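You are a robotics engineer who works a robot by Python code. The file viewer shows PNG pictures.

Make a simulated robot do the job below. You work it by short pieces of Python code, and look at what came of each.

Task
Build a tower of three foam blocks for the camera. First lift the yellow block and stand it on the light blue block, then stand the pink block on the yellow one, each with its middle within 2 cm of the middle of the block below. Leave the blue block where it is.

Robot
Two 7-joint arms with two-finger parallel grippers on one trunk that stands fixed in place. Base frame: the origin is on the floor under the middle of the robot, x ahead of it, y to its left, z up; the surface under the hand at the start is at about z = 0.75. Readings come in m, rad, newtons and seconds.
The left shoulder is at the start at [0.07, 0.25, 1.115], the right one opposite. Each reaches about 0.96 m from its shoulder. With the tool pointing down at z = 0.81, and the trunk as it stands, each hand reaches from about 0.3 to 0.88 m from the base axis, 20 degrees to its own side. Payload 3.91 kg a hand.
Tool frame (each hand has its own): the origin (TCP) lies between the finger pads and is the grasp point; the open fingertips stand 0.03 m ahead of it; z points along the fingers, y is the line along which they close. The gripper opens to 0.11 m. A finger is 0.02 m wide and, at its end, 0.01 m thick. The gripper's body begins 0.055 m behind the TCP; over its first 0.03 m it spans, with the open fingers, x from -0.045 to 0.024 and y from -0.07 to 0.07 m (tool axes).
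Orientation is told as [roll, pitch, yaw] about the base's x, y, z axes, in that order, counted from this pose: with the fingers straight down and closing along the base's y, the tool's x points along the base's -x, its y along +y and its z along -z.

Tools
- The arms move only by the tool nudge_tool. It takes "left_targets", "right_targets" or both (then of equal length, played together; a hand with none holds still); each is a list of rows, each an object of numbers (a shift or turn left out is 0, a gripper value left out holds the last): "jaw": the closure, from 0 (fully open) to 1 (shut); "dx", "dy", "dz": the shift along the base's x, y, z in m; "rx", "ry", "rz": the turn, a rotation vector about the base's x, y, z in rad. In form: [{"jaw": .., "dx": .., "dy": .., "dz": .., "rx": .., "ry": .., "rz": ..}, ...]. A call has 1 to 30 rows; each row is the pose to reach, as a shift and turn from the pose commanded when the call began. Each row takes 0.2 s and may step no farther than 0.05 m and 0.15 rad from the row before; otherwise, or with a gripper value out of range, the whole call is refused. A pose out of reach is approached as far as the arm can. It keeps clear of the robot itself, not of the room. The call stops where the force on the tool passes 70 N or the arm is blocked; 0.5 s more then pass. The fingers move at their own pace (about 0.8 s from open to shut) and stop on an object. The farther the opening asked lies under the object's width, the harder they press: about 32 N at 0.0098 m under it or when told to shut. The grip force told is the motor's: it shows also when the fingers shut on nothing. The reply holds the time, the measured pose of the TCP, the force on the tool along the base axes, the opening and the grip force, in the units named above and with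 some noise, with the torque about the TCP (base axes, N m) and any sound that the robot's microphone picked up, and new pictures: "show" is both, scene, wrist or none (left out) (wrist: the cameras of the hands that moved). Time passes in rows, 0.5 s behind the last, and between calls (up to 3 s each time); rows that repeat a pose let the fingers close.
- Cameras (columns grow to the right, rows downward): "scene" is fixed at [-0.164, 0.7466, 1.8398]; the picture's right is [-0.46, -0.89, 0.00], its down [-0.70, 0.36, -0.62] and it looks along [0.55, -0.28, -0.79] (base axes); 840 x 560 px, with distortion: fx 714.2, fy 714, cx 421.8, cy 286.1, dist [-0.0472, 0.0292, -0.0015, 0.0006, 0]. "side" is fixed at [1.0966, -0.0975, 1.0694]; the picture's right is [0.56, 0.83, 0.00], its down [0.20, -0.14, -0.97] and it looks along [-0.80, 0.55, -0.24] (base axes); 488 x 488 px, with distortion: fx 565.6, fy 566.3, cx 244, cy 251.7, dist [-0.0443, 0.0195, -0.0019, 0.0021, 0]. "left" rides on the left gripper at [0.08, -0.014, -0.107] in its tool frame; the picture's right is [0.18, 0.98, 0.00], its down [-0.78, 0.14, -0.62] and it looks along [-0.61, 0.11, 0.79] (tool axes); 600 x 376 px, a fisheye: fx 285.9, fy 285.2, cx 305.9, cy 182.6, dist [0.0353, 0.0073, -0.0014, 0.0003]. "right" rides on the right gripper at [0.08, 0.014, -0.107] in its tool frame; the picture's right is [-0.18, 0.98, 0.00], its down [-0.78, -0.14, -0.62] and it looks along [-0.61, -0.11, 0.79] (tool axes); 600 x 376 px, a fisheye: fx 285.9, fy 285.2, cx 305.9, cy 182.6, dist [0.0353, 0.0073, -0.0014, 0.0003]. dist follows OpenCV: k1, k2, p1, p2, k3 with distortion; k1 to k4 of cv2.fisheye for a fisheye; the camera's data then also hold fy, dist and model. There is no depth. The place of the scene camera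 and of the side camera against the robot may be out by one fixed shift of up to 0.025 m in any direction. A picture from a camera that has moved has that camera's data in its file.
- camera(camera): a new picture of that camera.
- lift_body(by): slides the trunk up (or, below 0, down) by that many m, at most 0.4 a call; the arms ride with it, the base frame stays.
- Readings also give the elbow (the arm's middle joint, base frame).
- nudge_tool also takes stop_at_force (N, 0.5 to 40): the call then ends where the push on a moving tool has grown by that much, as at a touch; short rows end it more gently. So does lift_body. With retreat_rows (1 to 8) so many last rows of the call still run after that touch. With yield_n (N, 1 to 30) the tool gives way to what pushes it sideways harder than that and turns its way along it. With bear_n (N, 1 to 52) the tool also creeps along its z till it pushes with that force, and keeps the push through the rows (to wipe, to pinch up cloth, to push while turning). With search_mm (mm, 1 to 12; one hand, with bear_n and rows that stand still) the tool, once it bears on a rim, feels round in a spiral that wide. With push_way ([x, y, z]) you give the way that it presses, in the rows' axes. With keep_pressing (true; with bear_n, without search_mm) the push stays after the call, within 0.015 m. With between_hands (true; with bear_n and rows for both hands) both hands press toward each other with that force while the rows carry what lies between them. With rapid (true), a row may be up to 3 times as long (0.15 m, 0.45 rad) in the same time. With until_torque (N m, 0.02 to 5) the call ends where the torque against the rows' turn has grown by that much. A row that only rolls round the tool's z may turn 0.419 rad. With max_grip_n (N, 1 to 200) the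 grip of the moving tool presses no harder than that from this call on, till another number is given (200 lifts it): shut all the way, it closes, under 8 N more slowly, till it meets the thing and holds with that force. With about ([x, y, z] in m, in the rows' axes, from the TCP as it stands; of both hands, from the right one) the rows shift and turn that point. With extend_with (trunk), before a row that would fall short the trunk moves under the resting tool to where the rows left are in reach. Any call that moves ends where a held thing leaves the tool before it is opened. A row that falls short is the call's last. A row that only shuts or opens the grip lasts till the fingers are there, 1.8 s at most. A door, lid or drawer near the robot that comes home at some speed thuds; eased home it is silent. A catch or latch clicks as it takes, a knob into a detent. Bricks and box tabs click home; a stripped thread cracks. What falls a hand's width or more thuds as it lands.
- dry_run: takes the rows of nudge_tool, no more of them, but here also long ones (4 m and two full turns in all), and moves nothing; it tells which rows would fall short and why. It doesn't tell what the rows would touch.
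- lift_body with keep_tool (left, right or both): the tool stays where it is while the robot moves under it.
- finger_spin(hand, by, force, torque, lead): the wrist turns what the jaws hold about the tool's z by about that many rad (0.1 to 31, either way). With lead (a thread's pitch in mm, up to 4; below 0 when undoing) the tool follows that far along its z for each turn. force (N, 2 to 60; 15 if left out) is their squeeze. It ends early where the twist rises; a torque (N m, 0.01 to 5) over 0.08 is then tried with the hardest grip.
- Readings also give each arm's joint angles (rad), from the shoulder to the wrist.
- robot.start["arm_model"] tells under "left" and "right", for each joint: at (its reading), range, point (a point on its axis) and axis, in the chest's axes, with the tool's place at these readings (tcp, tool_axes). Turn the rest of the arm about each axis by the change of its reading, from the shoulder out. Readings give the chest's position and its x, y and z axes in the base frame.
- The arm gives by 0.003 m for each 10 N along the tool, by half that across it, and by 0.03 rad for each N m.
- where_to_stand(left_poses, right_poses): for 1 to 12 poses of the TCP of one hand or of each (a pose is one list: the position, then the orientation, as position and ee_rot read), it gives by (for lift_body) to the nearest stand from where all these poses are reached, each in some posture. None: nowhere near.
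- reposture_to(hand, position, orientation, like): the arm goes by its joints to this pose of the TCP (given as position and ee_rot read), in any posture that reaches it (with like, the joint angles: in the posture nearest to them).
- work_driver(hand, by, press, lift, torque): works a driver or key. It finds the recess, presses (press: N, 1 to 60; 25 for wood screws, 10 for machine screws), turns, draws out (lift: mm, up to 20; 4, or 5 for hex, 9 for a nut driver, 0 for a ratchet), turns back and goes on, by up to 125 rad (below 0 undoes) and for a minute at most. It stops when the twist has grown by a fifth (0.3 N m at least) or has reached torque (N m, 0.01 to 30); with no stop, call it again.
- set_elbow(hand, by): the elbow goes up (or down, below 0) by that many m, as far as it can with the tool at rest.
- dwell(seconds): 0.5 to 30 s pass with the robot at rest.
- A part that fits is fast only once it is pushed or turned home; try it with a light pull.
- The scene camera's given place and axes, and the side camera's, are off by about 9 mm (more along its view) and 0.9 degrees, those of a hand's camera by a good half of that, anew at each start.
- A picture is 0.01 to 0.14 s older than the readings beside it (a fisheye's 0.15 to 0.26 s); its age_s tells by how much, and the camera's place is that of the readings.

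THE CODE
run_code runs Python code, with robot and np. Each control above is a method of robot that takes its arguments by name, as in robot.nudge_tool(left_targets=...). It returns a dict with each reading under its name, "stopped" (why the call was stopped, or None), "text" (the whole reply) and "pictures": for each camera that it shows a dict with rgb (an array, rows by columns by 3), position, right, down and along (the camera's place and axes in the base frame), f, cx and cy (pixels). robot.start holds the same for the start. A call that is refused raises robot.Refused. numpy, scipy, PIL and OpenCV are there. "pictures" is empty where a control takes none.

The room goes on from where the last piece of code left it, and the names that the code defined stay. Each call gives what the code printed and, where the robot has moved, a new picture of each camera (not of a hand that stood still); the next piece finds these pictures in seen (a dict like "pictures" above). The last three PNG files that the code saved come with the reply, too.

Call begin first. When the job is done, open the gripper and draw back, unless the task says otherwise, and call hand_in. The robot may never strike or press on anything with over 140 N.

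Request:
begin()

```text
The code runs in /workdir/runs/start0.
t: 0.0
left_position: [0.3812, 0.5929, 0.9975]
left_ee_rot: [0.0, 0.002, -0.001]
left_force: [-0.5, 0.0, 0.2]
left_moment: [-0.02, -0.04, -0.02]
left_grip_width: 0.1098
left_grip_force: 0.0
left_joint angles: [-0.419, 1.318, 0.827, 1.953, 1.489, -2.018, 0.211]
left_elbow: [0.0486, 0.6416, 1.0273]
right_position: [0.5756, 0.0522, 1.0752]
right_ee_rot: [-0.002, 0.002, -0.001]
right_force: [0.1, 0.9, 0.2]
right_moment: [0.03, 0.0, 0.0]
right_grip_width: 0.11
right_grip_force: 0.0
right_joint angles: [1.707, 0.155, -1.353, 1.449, -1.464, 1.82, -1.822]
right_elbow: [0.4641, -0.2924, 1.1701]
trunk travel left (down, up): [-0.55, 0.39]
chest position: [0.0035, 0.0021, 1.1156]
chest axes: [[1.0, 0.0004, -0.0032], [-0.0004, 1.0, -0.0021], [0.0032, 0.0021, 1.0]]
at 0 s; pictures: scene, right, left, side
```

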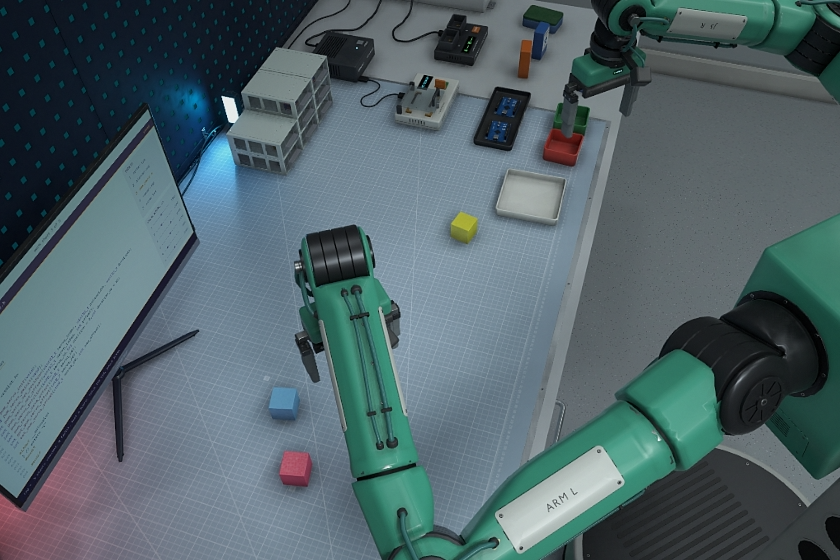

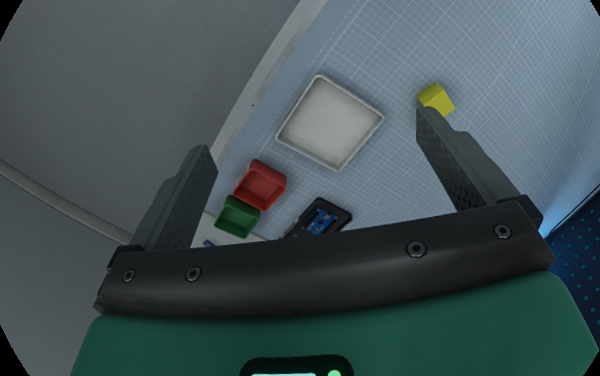

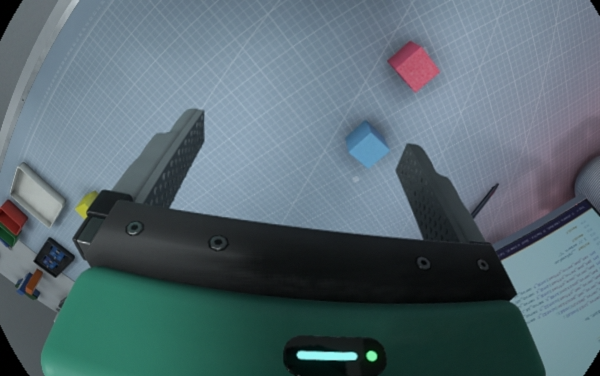

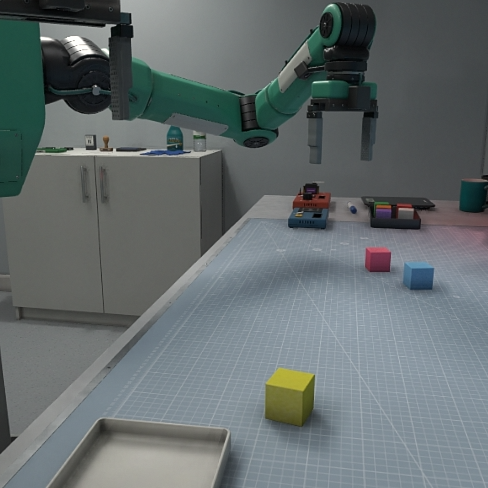

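```python
import cv2, numpy as np
from PIL import Image
S=robot.start
print(S.keys())
for k,v in S['pictures'].items():
    print(k,{a:(b if a!='rgb' else b.shape) for a,b in v.items()})
print(S['arm_model'])
def ray(p,u,v):
    K=np.array([[p['f'],0,p['cx']],[0,p.get('fy',p['f']),p['cy']],[0,0,1.]])
    d=np.array(p['dist'],float)
    pt=np.array([[[u,v]]],float)
    if len(d)==4: n=cv2.fisheye.undistortPoints(pt,K,d)[0,0]
    else: n=cv2.undistortPoints(pt,K,d)[0,0]
    r=n[0]*np.array(p['right'])+n[1]*np.array(p['down'])+np.array(p['along'])
    return np.array(p['position']),r/np.linalg.norm(r)
def hit(p,u,v,z):
    o,r=ray(p,u,v); return o+r*(z-o[2])/r[2]
def proj(p,X):
    X=np.atleast_2d(np.array(X,float))-np.array(p['position'])
    C=np.stack([X@np.array(p['right']),X@np.array(p['down']),X@np.array(p['along'])],1)
    K=np.array([[p['f'],0,p['cx']],[0,p.get('fy',p['f']),p['cy']],[0,0,1.]])
    d=np.array(p['dist'],float)
    if len(d)==4: return cv2.fisheye.projectPoints(C[None],np.zeros(3),np.zeros(3),K,d)[0][0]
    return cv2.projectPoints(C,np.zeros(3),np.zeros(3),K,d)[0][:,0]
def tri(obs):
    A=np.zeros((3,3));b=np.zeros(3)
    for p,u,v in obs:
        o,r=ray(p,u,v);M=np.eye(3)-np.outer(r,r);A+=M;b+=M@o
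    return np.linalg.solve(A,b)
P=S['pictures']
print('Y',tri([(P['scene'],463.5,227),(P['side'],290,396),(P['right'],436,100)]))
print('B',tri([(P['scene'],284,403),(P['side'],419,276),(P['left'],367,144)]))
print('P',tri([(P['scene'],295.5,468),(P['side'],378,259),(P['left'],413,66)]))
for n,(u,v) in dict(Y=(463.5,227),B=(284,403),P=(295.5,468)).items(): print(n,'scene',hit(P['scene'],u,v,.772))
for n,(u,v) in dict(Y=(290,396),B=(419,276),P=(378,259)).items(): print(n,'side',hit(P['side'],u,v,.772))
for n,(u,v) in dict(B=(367,144),P=(413,66)).items(): print(n,'left',hit(P['left'],u,v,.772))
print('Y right',hit(P['right'],436,100,.772))
def crop(p,u,v,r,s=6):
    im=Image.fromarray(p['rgb']).crop((int(u-r),int(v-r),int(u+r),int(v+r)))
    return im.resize((2*r*s,2*r*s),Image.BICUBIC)
def mont(ims,name):
    W=sum(i.width for i in ims);H=max(i.height for i in ims)
    m=Image.new('RGB',(W,H));x=0
    for i in ims: m.paste(i,(x,0));x+=i.width
    m.save(name)
mont([crop(P['scene'],463,227,35),crop(P['scene'],284,403,35),crop(P['scene'],295,468,35)],'a.png')
mont([crop(P['side'],290,396,40),crop(P['side'],400,268,40),crop(P['left'],390,105,80,3)],'b.png')
Image.fromarray(P['scene']['rgb']).resize((1680,1120),Image.BICUBIC).save('c.png')
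```

```text
dict_keys(['stopped', 'text', 't', 'left_position', 'left_ee_rot', 'left_force', 'left_moment', 'left_grip_width', 'left_grip_force', 'left_joint angles', 'left_elbow', 'right_position', 'right_ee_rot', 'right_force', 'right_moment', 'right_grip_width', 'right_grip_force', 'right_joint angles', 'right_elbow', 'trunk travel left (down, up)', 'chest position', 'chest axes', 'pictures', 'arm_model'])
scene {'position': array([-0.164 ,  0.7466,  1.8398]), 'right': array([-0.4561, -0.8899,  0.    ]), 'down': array([-0.701 ,  0.3593, -0.616 ]), 'along': array([ 0.5482, -0.281 , -0.7877]), 'f': 714.2, 'cx': 421.8, 'cy': 286.1, 'fy': 714.0, 'dist': array([-0.0472,  0.0292, -0.0015,  0.0006,  0.    ]), 'model': 'radial', 'age_s': 0.024, 'rgb': (560, 840, 3)}
right {'position': array([0.4963, 0.0659, 1.1823]), 'right': array([ 0.1764,  0.9843, -0.0021]), 'down': array([ 0.7758, -0.1378,  0.6158]), 'along': array([ 0.6058, -0.1103, -0.788 ]), 'f': 285.9, 'cx': 305.9, 'cy': 182.6, 'fy': 285.2, 'dist': array([ 0.0353,  0.0073, -0.0014,  0.0003]), 'model': 'fisheye', 'age_s': 0.186, 'rgb': (376, 600, 3)}
left {'position': array([0.3011, 0.5794, 1.1063]), 'right': array([-1.762e-01,  9.844e-01, -7.000e-04]), 'down': array([0.7765, 0.1395, 0.6144]), 'along': array([ 0.6048,  0.1077, -0.789 ]), 'f': 285.9, 'cx': 305.9, 'cy': 182.6, 'fy': 285.2, 'dist': array([ 0.0353,  0.0073, -0.0014,  0.0003]), 'model': 'fisheye', 'age_s': 0.199, 'rgb': (376, 600, 3)}
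side {'position': array([ 1.0966, -0.0975,  1.0694]), 'right': array([0.5622, 0.827 , 0.    ]), 'down': array([ 0.199 , -0.1353, -0.9706]), 'along': array([-0.8027,  0.5457, -0.2406]), 'f': 565.6, 'cx': 244.0, 'cy': 251.7, 'fy': 566.3, 'dist': array([-0.0443,  0.0195, -0.0019,  0.0021,  0.    ]), 'model': 'radial', 'age_s': 0.02, 'rgb': (488, 488, 3)}
{'left': {'at': [-0.41923, 1.31772, 0.82764, 1.95267, 1.48859, -2.01778, 0.21171], 'range': [[-1.15192, 2.96706], [-0.40143, 2.56563], [-2.56563, 2.56563], [0.03491, 2.51327], [-2.86234, 2.86234], [-2.00713, 2.00713], [-3.00197, 3.00197]], 'point': [[0.0664, 0.172, 0.0009], [0.0664, 0.2476, 0.0011], [0.0543, 0.3639, -0.0262], [0.0441, 0.6388, -0.0821], [0.1531, 0.6355, -0.0319], [0.3744, 0.5876, 0.0779], [0.3747, 0.5878, 0.0229]], 'axis': [[0.0, -1.0, -0.0021], [0.9147, 0.0009, -0.4042], [0.1012, -0.9686, 0.227], [0.4088, -0.1675, -0.8971], [-0.8794, 0.1906, -0.4363], [-0.2097, -0.9778, -0.0044], [-0.0053, -0.0034, 1.0]], 'slides': [False, False, False, False, False, False, False], 'tcp': [0.3754, 0.5882, -0.1121], 'tool_axes': [[-1.0, -0.0004, -0.0053], [-0.0004, 1.0, 0.0034], [0.0053, 0.0034, -1.0]]}, 'right': {'at': [1.70658, 0.15516, -1.35315, 1.44793, -1.46503, 1.82073, -1.82143], 'range': [[-1.15192, 2.96706], [-0.40143, 2.56563], [-2.56563, 2.56563], [0.03491, 2.51327], [-2.86234, 2.86234], [-2.00713, 2.00713], [-3.00197, 3.00197]], 'point': [[0.0665, -0.1768, 0.0002], [0.0665, -0.2524, 0.0], [0.1839, -0.2709, 0.0164], [0.4602, -0.295, 0.0593], [0.5076, -0.1894, 0.0913], [0.5676, 0.0466, 0.1546], [0.5679, 0.0468, 0.0996]], 'axis': [[0.0, -1.0, -0.0021], [0.1385, 0.0021, -0.9904], [0.9785, -0.1548, 0.1365], [-0.1682, -0.2153, 0.9619], [0.2386, 0.9379, 0.2517], [-0.9688, 0.2476, -0.0043], [0.0053, 0.0033, -1.0]], 'slides':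 [False, False, False, False, False, False, False], 'tcp': [0.5687, 0.0472, -0.0354], 'tool_axes': [[-1.0, -0.0004, -0.0053], [-0.0004, 1.0, 0.0033], [0.0053, 0.0033, -1.0]]}}
Y [0.67596733 0.2350383  0.78270875]
B [0.46880907 0.69300059 0.78192856]
P [0.35113783 0.71725875 0.78374533]
Y scene [0.67606536 0.22089671 0.772     ]
B scene [0.462135   0.68707226 0.772     ]
P scene [0.34380424 0.71197375 0.772     ]
Y side [0.66722631 0.25432434 0.772     ]
B side [0.44430279 0.74066904 0.772     ]
P side [0.31352658 0.77163395 0.772     ]
B left [0.47678332 0.69527666 0.772     ]
P left [0.35829641 0.72086495 0.772     ]
Y right [0.68284654 0.24267301 0.772     ]
at 0 s; pictures: a.png, b.png, c.png
```

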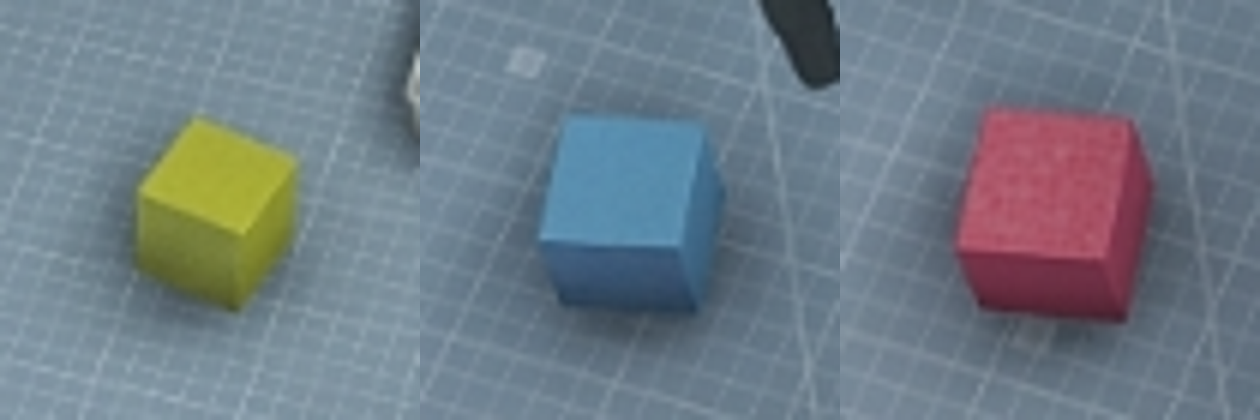

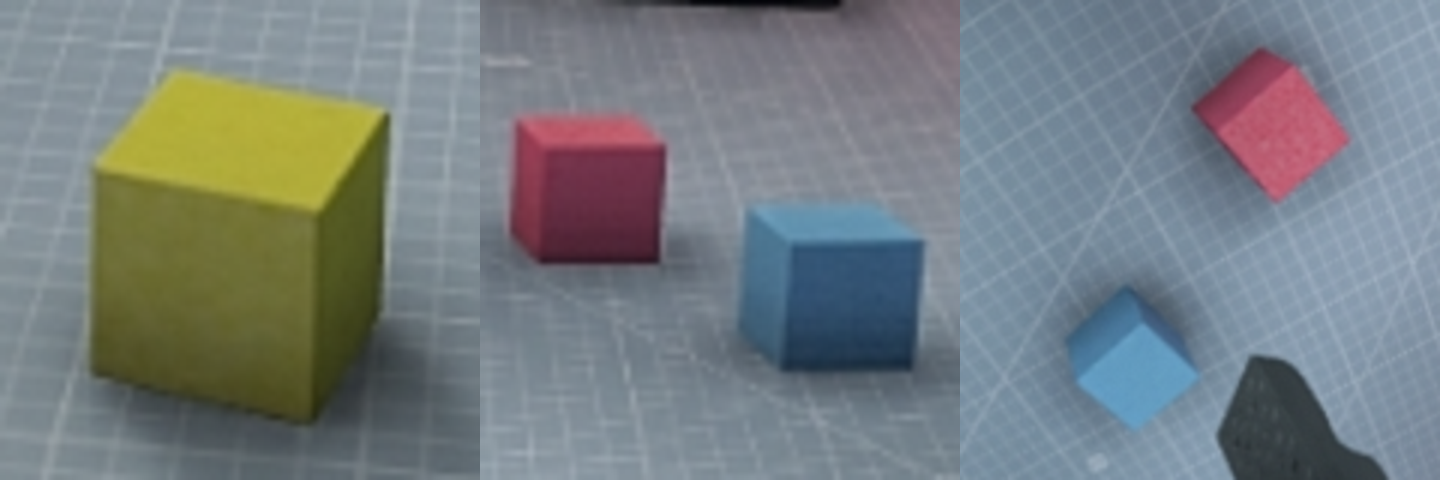

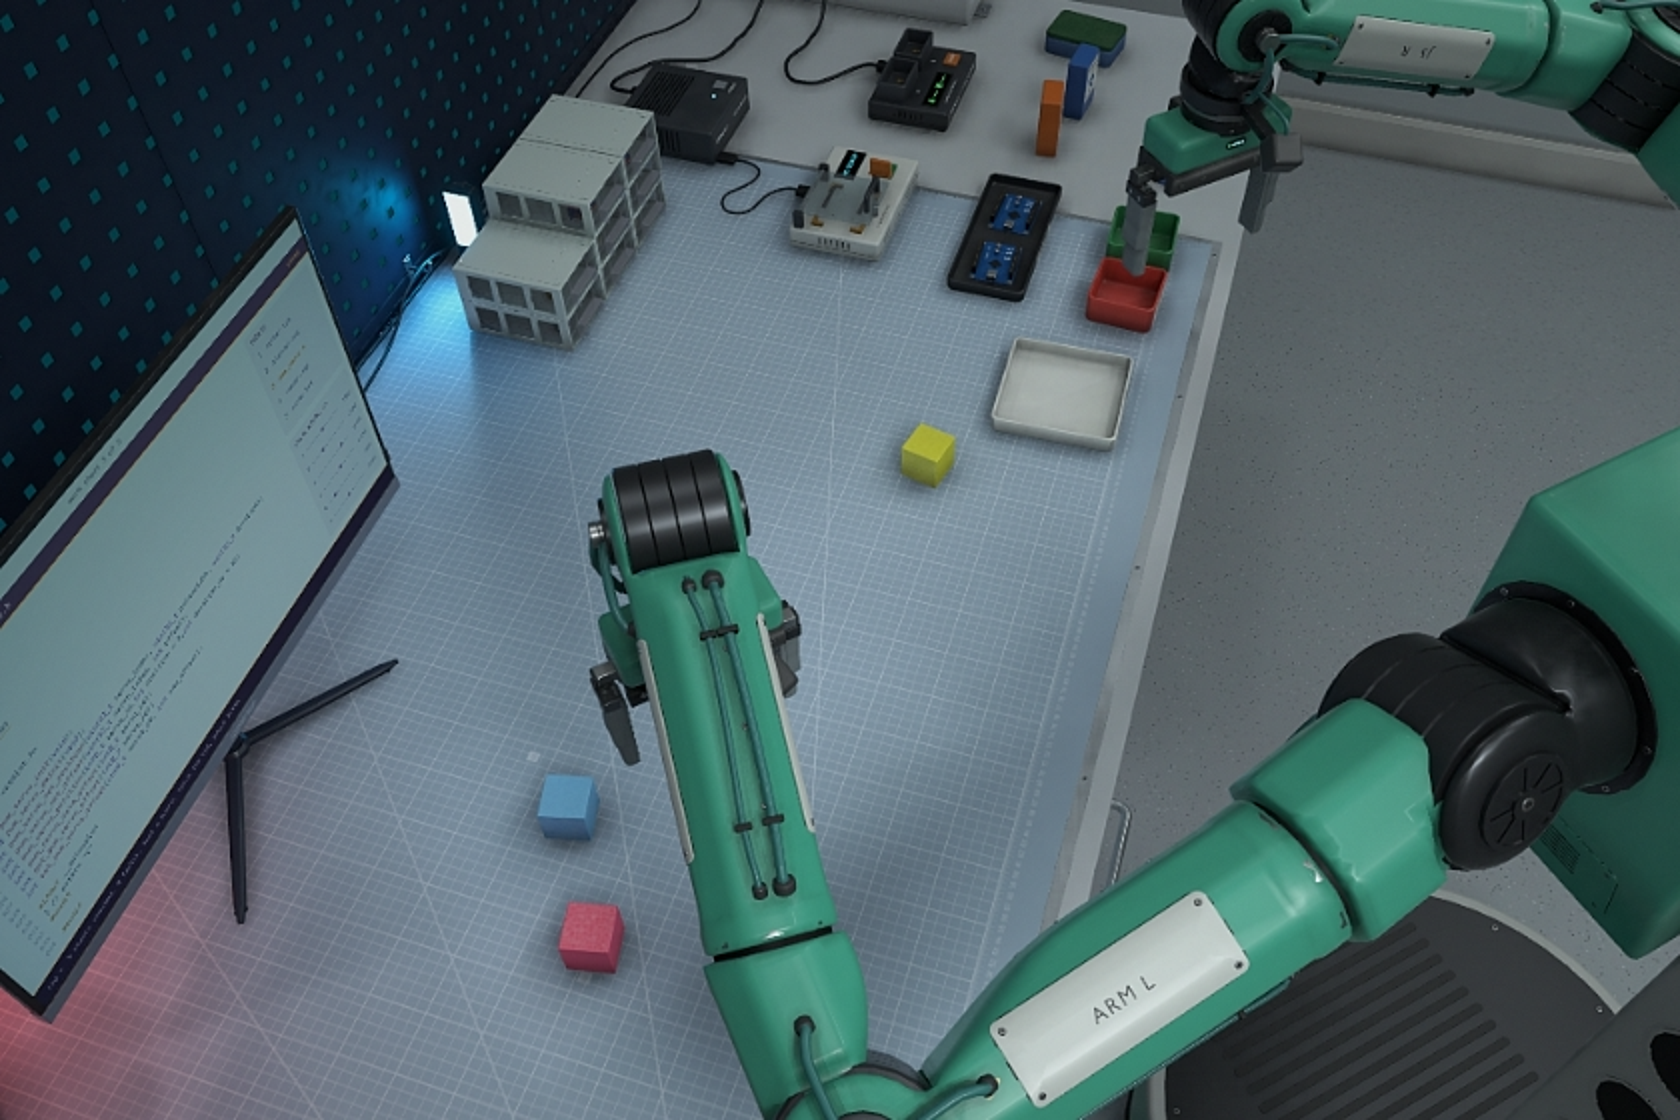

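```python
def unc(pts,u,v,r,s,off=0): return [(int(u-r)+(x-off+.5)/s-.5,int(v-r)+(y+.5)/s-.5) for x,y in pts]
def show(p,pts,z,name):
    X=np.array([hit(p,u,v,z) for u,v in pts]);c=X.mean(0)
    e=np.roll(X,-1,0)-X
    print(name,c.round(4),np.linalg.norm(e,axis=1).round(4),(np.degrees(np.arctan2(e[:,1],e[:,0]))%90).round(1))
z=0.80
show(P['scene'],unc([(198,117),(298,158),(246,234),(138,190)],463,227,35,6),z,'Ysc')
show(P['scene'],unc([(567,117),(704,121),(681,247),(540,240)],284,403,35,6,420),z,'Bsc')
show(P['scene'],unc([(988,108),(1132,117),(1106,258),(957,248)],295,468,35,6,840),z,'Psc')
show(P['side'],unc([(175,69),(390,110),(318,211),(94,165)],290,396,40,6),z,'Yside')
show(P['left'],unc([(1136,334),(1199,376),(1137,430),(1075,380)],390,105,80,3,960),z,'Bl')
show(P['left'],unc([(1292,64),(1350,140),(1278,203),(1218,127)],390,105,80,3,960),z,'Pl')
for yaw in (-0.6,-0.3,0,0.3,0.6,0.9,1.2):
    print(yaw,[robot.where_to_stand(left_poses=[[x,y,z,0,0,yaw]])['text'] for x,y,z in [(0.677,.235,.785),(.47,.693,.83),(.35,.717,.785)]])
```

```text
Ysc [0.6684 0.225  0.8   ] [0.0377 0.039  0.0401 0.0395] [32.8 34.2 33.5 30.8]
Bsc [0.4562 0.6875 0.8   ] [0.0384 0.0394 0.0389 0.0386] [61.2 59.8 59.9 59. ]
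Psc [0.3395 0.7121 0.8   ] [0.0381 0.0392 0.0387 0.0391] [59.3 58.5 59.1 57.7]
Yside [0.6783 0.245  0.8   ] [0.0406 0.0408 0.0401 0.0408] [31.5 32.  31.5 32.6]
Bl [0.4724 0.6911 0.8   ] [0.036  0.0371 0.0394 0.0326] [67.1 60.4 59.7 54. ]
Pl [0.3556 0.7163 0.8   ] [0.0391 0.0378 0.0403 0.0365] [57.2 58.3 55.3 56.5]
-0.6 ['by: 0.0', 'by: 0.0', 'by: 0.0']
-0.3 ['by: 0.0', 'by: 0.0', 'by: 0.0']
0 ['by: 0.0', 'by: 0.0', 'by: 0.0']
0.3 ['by: 0.0', 'by: 0.0', 'by: 0.0']
0.6 ['by: 0.0', 'by: 0.0', 'by: 0.0']
0.9 ['by: 0.0', 'by: 0.0', 'by: 0.0']
1.2 ['by: 0.0', 'by: 0.0', 'by: 0.0']
at 0 s; pictures: scene, side
```

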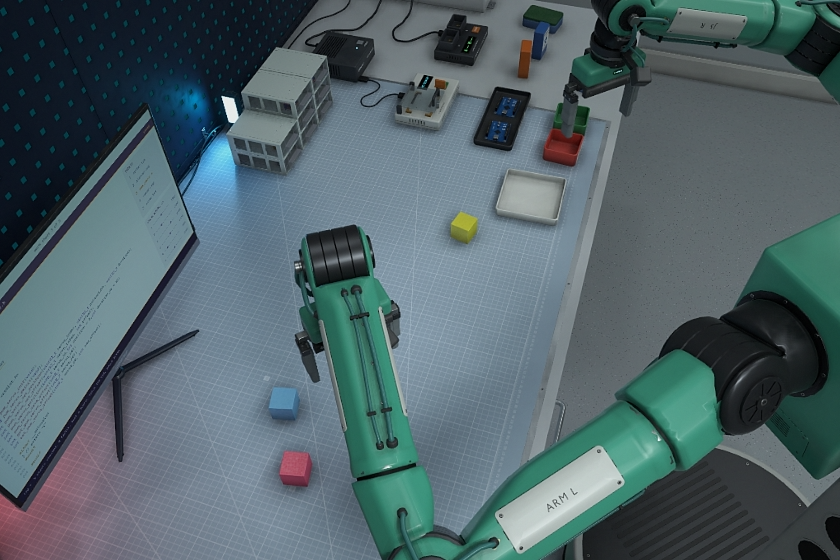

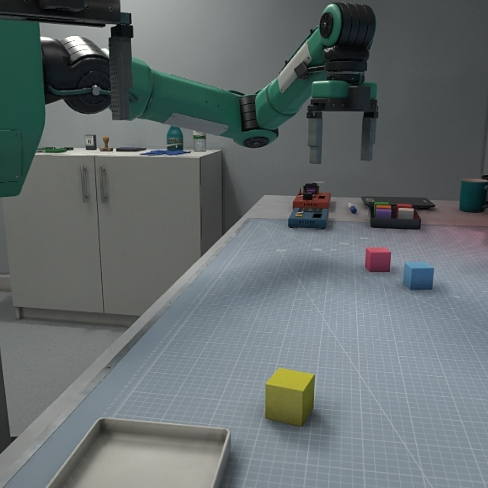

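```python
from scipy.spatial.transform import Rotation as R
last=dict(S)
def rows_to(hand,pos=None,yaw=None,step=0.03,rstep=0.1,jaw=None,ease=True,hold=0):
    p0=np.array(last[hand+'_position']);e0=np.array(last[hand+'_ee_rot'])
    d=np.zeros(3) if pos is None else np.array(pos)-p0
    rv=np.zeros(3) if yaw is None else (R.from_euler('xyz',[0,0,yaw])*R.from_euler('xyz',e0).inv()).as_rotvec()
    n=int(np.ceil(max(np.linalg.norm(d)/step,np.linalg.norm(rv)/rstep,1)*(1.5 if ease else 1)))
    n=min(n,30-hold)
    rows=[]
    for i in range(1,n+1):
        s=i/n
        if ease: s=3*s*s-2*s**3
        r=dict(zip(['dx','dy','dz','rx','ry','rz'],[float(x) for x in np.r_[d*s,rv*s]]))
        if jaw is not None: r['jaw']=jaw
        rows.append(r)
    return rows+[dict(rows[-1]) for _ in range(hold)]
def rep(r,hand='left'):
    print('stopped',r['stopped'],'|',{k.replace(hand+'_',''):r[k] for k in r if k.startswith(hand+'_')}, 'chest',r.get('chest position'))
    for l in r['text'].split('\n'):
        if not l.startswith(('left_','right_','t:','trunk','chest')): print('   ',l)
def nudge(hand,rows,**kw):
    r=robot.nudge_tool(**{hand+'_targets':rows},**kw);last.update(r);rep(r,hand);return r
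def go(hand,pos=None,yaw=None,step=0.03,rstep=0.1,jaw=None,ease=True,hold=0,**kw):
    return nudge(hand,rows_to(hand,pos,yaw,step,rstep,jaw,ease,hold),**kw)
print('monitor foot',hit(P['scene'],198,331,.76),hit(P['scene'],121,460,.76),hit(P['scene'],118,378,.77))
rr=rows_to('right',[0.53,-0.17,1.09])
print(robot.dry_run(right_targets=rr)['text'])
nudge('right',rr)
print(robot.dry_run(left_targets=rows_to('left',[0.66,0.225,0.95],np.radians(32)))['text'])
```

```text
monitor foot [0.68166237 0.77548789 0.76      ] [0.49058572 0.96115508 0.76      ] [0.64064151 0.92897477 0.77      ]
every row is in reach
stopped None | {'position': [0.528, -0.1715, 1.0894], 'ee_rot': [-0.002, 0.002, -0.001], 'force': [-0.4, -0.1, -0.2], 'moment': [0.02, -0.01, -0.02], 'grip_width': 0.11, 'grip_force': 0.1, 'joint angles': [1.799, 0.719, -1.412, 1.866, -1.312, 1.812, -1.95], 'elbow': [0.3774, -0.4997, 1.1899]} chest [0.0043, 0.0021, 1.1153]
    right joints allow a turn about the tool's z of: [5.061, -1.047]
every row is in reach
at 4 s; pictures: scene, right, side
```

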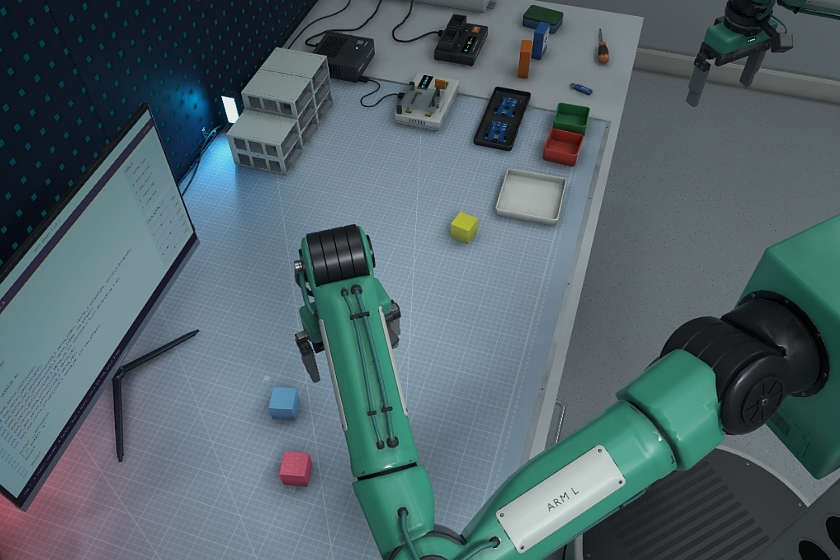

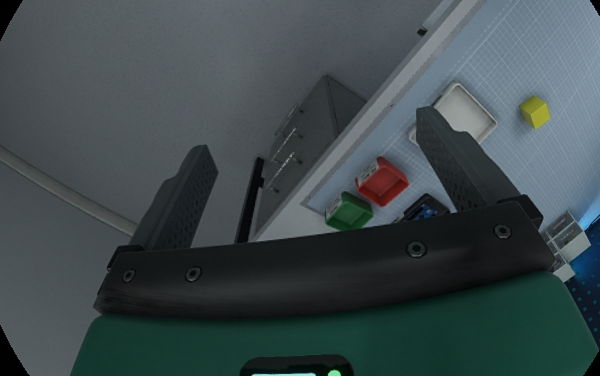

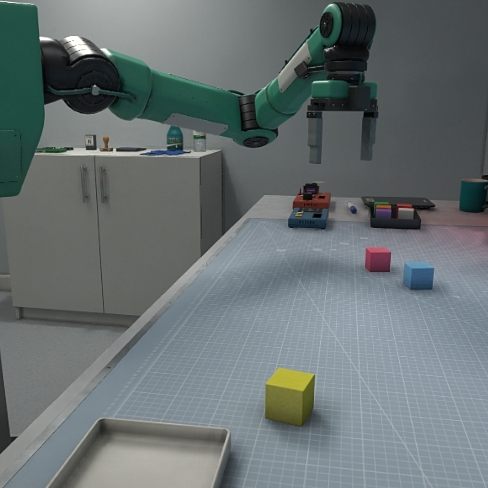

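```python
rr=rows_to('left',[0.455,0.665,0.92],np.radians(60))
print(robot.dry_run(left_targets=rr)['text'])
nudge('left',rr)
robot.dwell(seconds=0.5)
V1=robot.camera(camera='left')['pictures']['left']
Image.fromarray(V1['rgb']).resize((1800,1128),Image.BICUBIC).save('a.png')
```

```text
every row is in reach
stopped None | {'position': [0.4536, 0.6629, 0.9215], 'ee_rot': [0.006, -0.005, 1.049], 'force': [-0.6, 0.1, 0.2], 'moment': [0.0, 0.0, 0.0], 'grip_width': 0.1098, 'grip_force': 0.0, 'joint angles': [-0.543, 1.527, 0.585, 1.62, 1.529, -1.613, 1.075], 'elbow': [0.08, 0.6488, 1.0977]} chest [0.005, 0.0014, 1.1103]
    left joints allow a turn about the tool's z of: [4.014, -1.92]
at 8 s; pictures: scene, left, side, a.png
```

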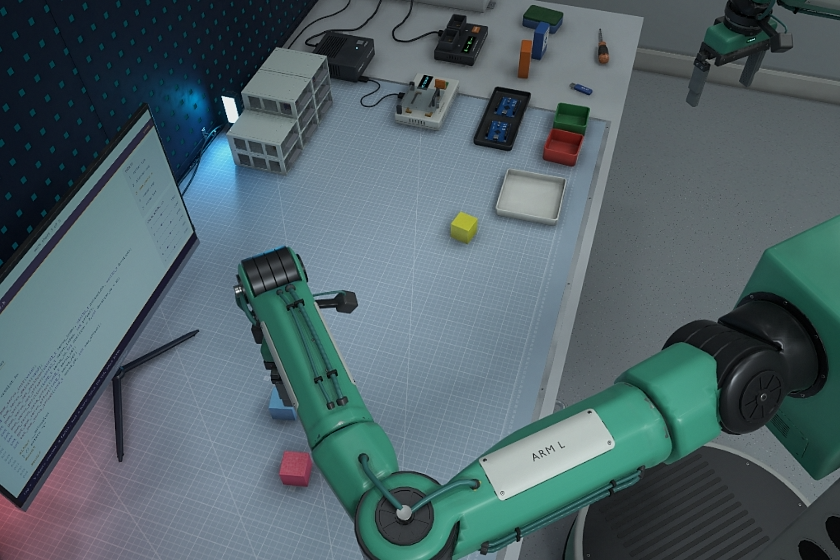

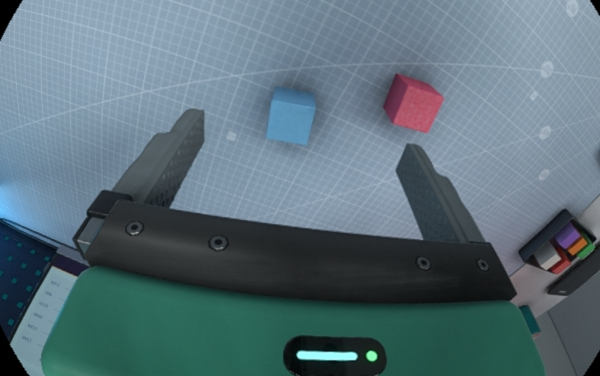

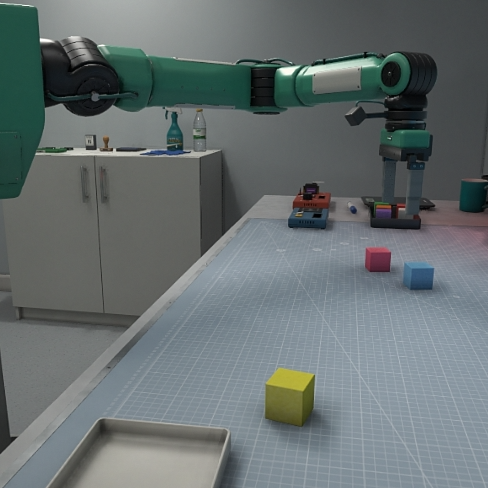

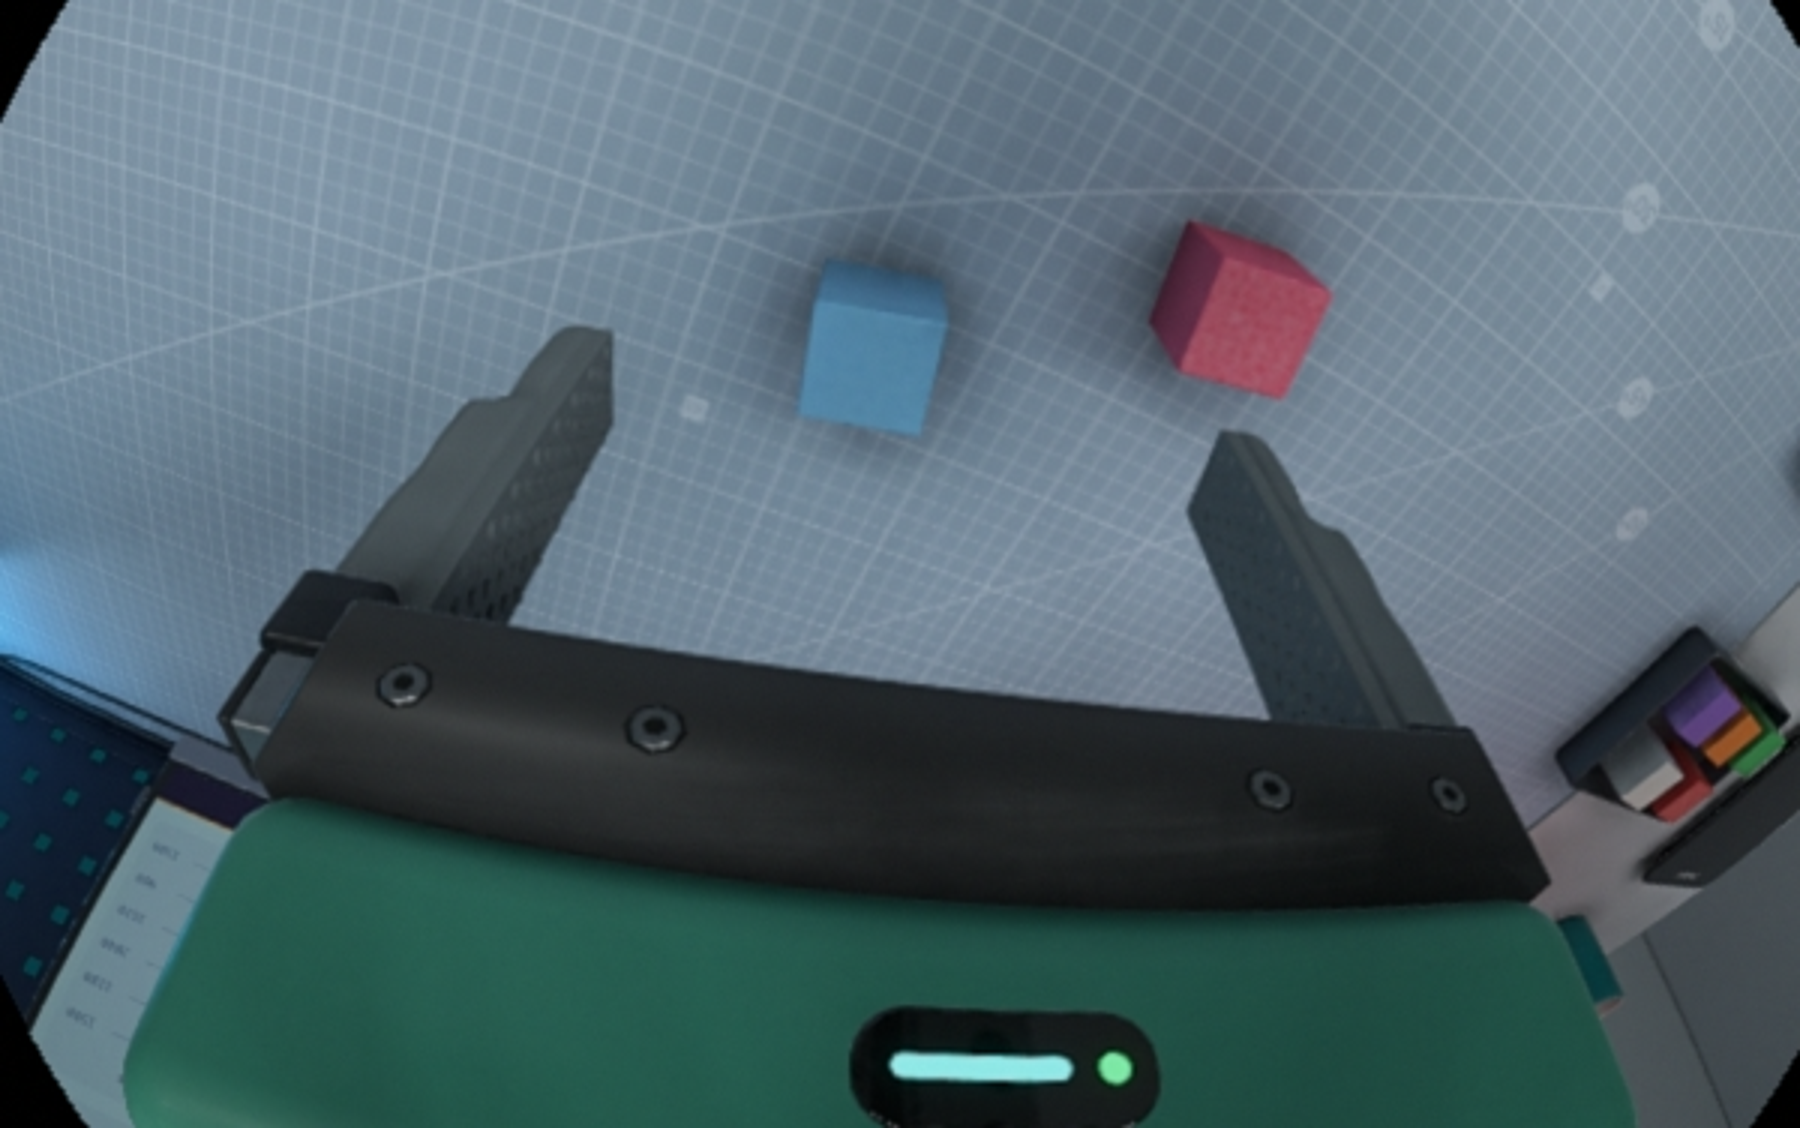

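```python
def u3(pts): return [((x+.5)/3-.5,(y+.5)/3-.5) for x,y in pts]
B1=u3([(817,303),(948,321),(921,435),(798,416)]);P1=u3([(1224,264),(1332,293),(1284,399),(1178,371)])
for z in (.79,.80,.81):
    show(V1,B1,z,'B');show(V1,P1,z,'P')
    show(P['left'],unc([(1292,64),(1350,140),(1278,203),(1218,127)],390,105,80,3,960),z,'P0')
go('left',[0.468,0.69,0.87],np.radians(60),step=0.02)
robot.dwell(seconds=0.5)
V2=robot.camera(camera='left')['pictures']['left']
Image.fromarray(V2['rgb']).resize((1800,1128),Image.BICUBIC).save('a.png')
```

```text
B [0.4796 0.6928 0.79  ] [0.0394 0.0408 0.04   0.0396] [61.4 59.2 59.7 58.2]
P [0.3606 0.7184 0.79  ] [0.0386 0.0395 0.0399 0.0378] [60.5 58.6 57.9 56.6]
P0 [0.3574 0.7208 0.79  ] [0.0404 0.039  0.0416 0.0377] [57.2 58.3 55.3 56.5]
B [0.4774 0.6883 0.8   ] [0.0377 0.0391 0.0384 0.038 ] [61.4 59.2 59.7 58.2]
P [0.3634 0.7128 0.8   ] [0.037  0.0379 0.0383 0.0362] [60.5 58.6 57.9 56.6]
P0 [0.3556 0.7163 0.8   ] [0.0391 0.0378 0.0403 0.0365] [57.2 58.3 55.3 56.5]
B [0.4753 0.6838 0.81  ] [0.0361 0.0373 0.0367 0.0363] [61.4 59.2 59.7 58.2]
P [0.3662 0.7073 0.81  ] [0.0354 0.0362 0.0366 0.0346] [60.5 58.6 57.9 56.6]
P0 [0.3538 0.7119 0.81  ] [0.0378 0.0365 0.039  0.0353] [57.2 58.3 55.3 56.5]
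stopped None | {'position': [0.4685, 0.6919, 0.8688], 'ee_rot': [-0.002, 0.007, 1.052], 'force': [-0.5, -0.3, 0.1], 'moment': [0.0, 0.0, 0.0], 'grip_width': 0.1098, 'grip_force': 0.2, 'joint angles': [-0.642, 1.627, 0.461, 1.487, 1.635, -1.391, 0.99], 'elbow': [0.1037, 0.6501, 1.126]} chest [0.0051, 0.0015, 1.1103]
    left joints allow a turn about the tool's z of: [3.84, -1.92]
at 10 s; pictures: scene, left, side, a.png
```

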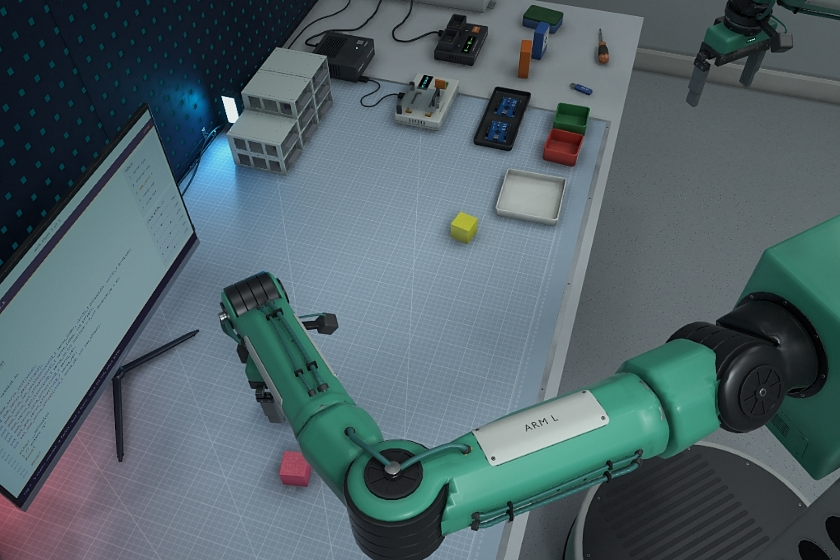

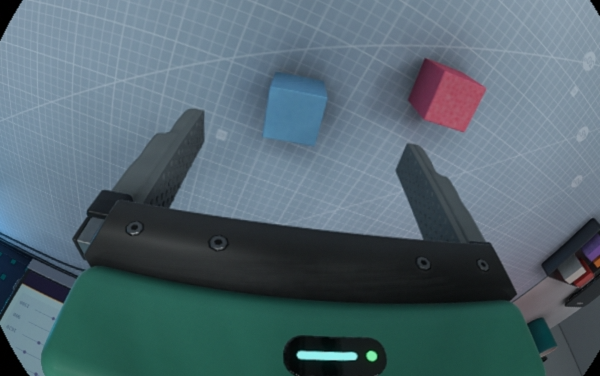

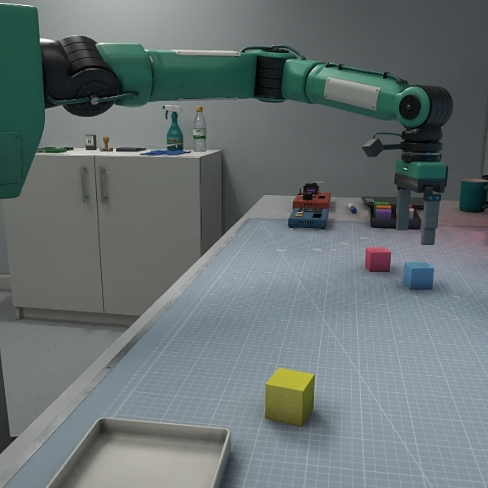

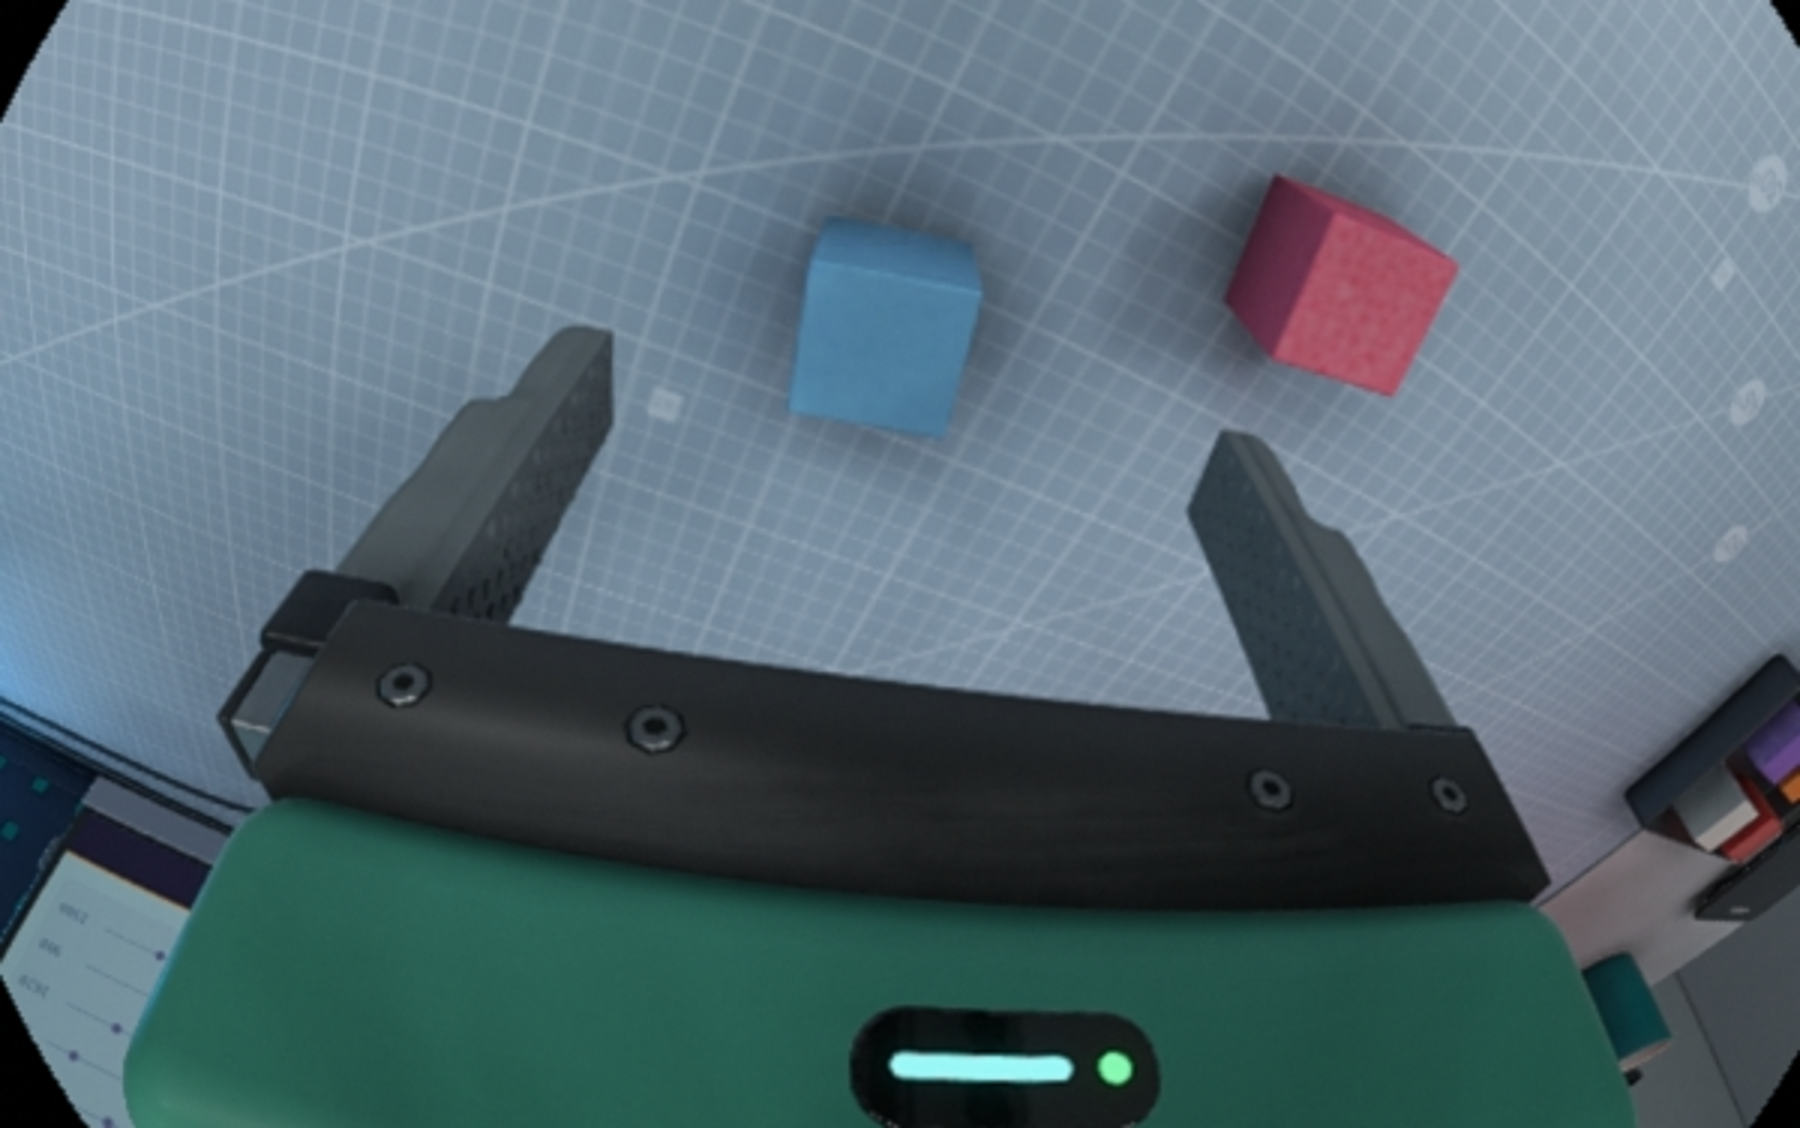

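```python
B2=u3([(811,263),(982,291),(945,437),(790,410)]);P2=u3([(1338,211),(1460,265),(1393,396),(1272,357)])
for z in (.785,.79,.795):
    show(V2,B2,z,'B');show(V2,P2,z,'P')
def toolR(r,hand='left'): return R.from_euler('xyz',r[hand+'_ee_rot']).as_matrix()@np.diag([-1,1,-1.])
T=toolR(last);p=np.array(last['left_position'])
tips=np.array([[.01,-.055,.03],[-.01,-.055,.03],[.01,.055,.03],[-.01,.055,.03]])
print(proj(V2,p+tips@T.T).round(1), np.round(u3([(612,332),(613,425),(1222,431),(1188,511)]),1))
go('left',[0.468,0.68,0.93],np.radians(60),step=0.03)
rr=rows_to('left',[0.672,0.232,0.90],np.radians(32))
print(robot.dry_run(left_targets=rr)['text'])
nudge('left',rr)
robot.dwell(seconds=0.5)
V3=robot.camera(camera='left')['pictures']['left']
Image.fromarray(V3['rgb']).resize((1800,1128),Image.BICUBIC).save('a.png')
```

```text
B [0.4796 0.6955 0.785 ] [0.0407 0.0412 0.0406 0.0402] [60.3 59.2 58.9 59.3]
P [0.3569 0.7207 0.785 ] [0.0401 0.0406 0.0403 0.0413] [56.3 57.2 57.3 56.9]
B [0.4786 0.6934 0.79  ] [0.0396 0.0401 0.0396 0.0391] [60.3 59.2 58.9 59.3]
P [0.3591 0.718  0.79  ] [0.039  0.0395 0.0392 0.0402] [56.3 57.2 57.3 56.9]
B [0.4775 0.6913 0.795 ] [0.0386 0.039  0.0385 0.0381] [60.3 59.2 58.9 59.3]
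P [0.3613 0.7153 0.795 ] [0.038  0.0385 0.0382 0.0391] [56.3 57.2 57.3 56.9]
[[209.6 115.6]
 [209.7 146.5]
 [402.1 146.6]
 [390.7 173.8]] [[203.7 110.3]
 [204.  141.3]
 [407.  143.3]
 [395.7 170. ]]
stopped None | {'position': [0.4693, 0.6796, 0.9314], 'ee_rot': [-0.005, -0.004, 1.041], 'force': [0.3, 0.2, 0.1], 'moment': [-0.01, 0.03, -0.04], 'grip_width': 0.1098, 'grip_force': 0.1, 'joint angles': [-0.515, 1.595, 0.522, 1.538, 1.588, -1.573, 1.019], 'elbow': [0.0945, 0.6492, 1.122]} chest [0.0051, 0.0015, 1.1103]
    left joints allow a turn about the tool's z of: [4.014, -1.92]
left hand would fall short: row 23, 24, 25 (row 23: joint 1, 2 at its end (1 is at the shoulder); short by 0.013 m and 0.017 rad; another posture of the arm reaches the last pose; with extend_with the robot looks for a place from which the rows are in reach)
stopped None | {'position': [0.6598, 0.2504, 0.9008], 'ee_rot': [0.0, -0.007, 0.584], 'force': [-0.2, 0.3, 0.1], 'moment': [0.03, 0.03, 0.02], 'grip_width': 0.1098, 'grip_force': 0.1, 'joint angles': [-1.148, 2.555, 0.846, 1.522, 1.972, -1.134, 1.302], 'elbow': [0.3876, 0.4567, 1.2409]} chest [0.0049, 0.0001, 1.1145]
    left hand out of reach, approached as far as the arm can: row 23 (row 23: joint 1, 2 at its end (1 is at the shoulder); short by 0.013 m and 0.017 rad)
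    left joints allow a turn about the tool's z of: [4.189, -1.571]
at 17 s; pictures: scene, left, side, a.png
```

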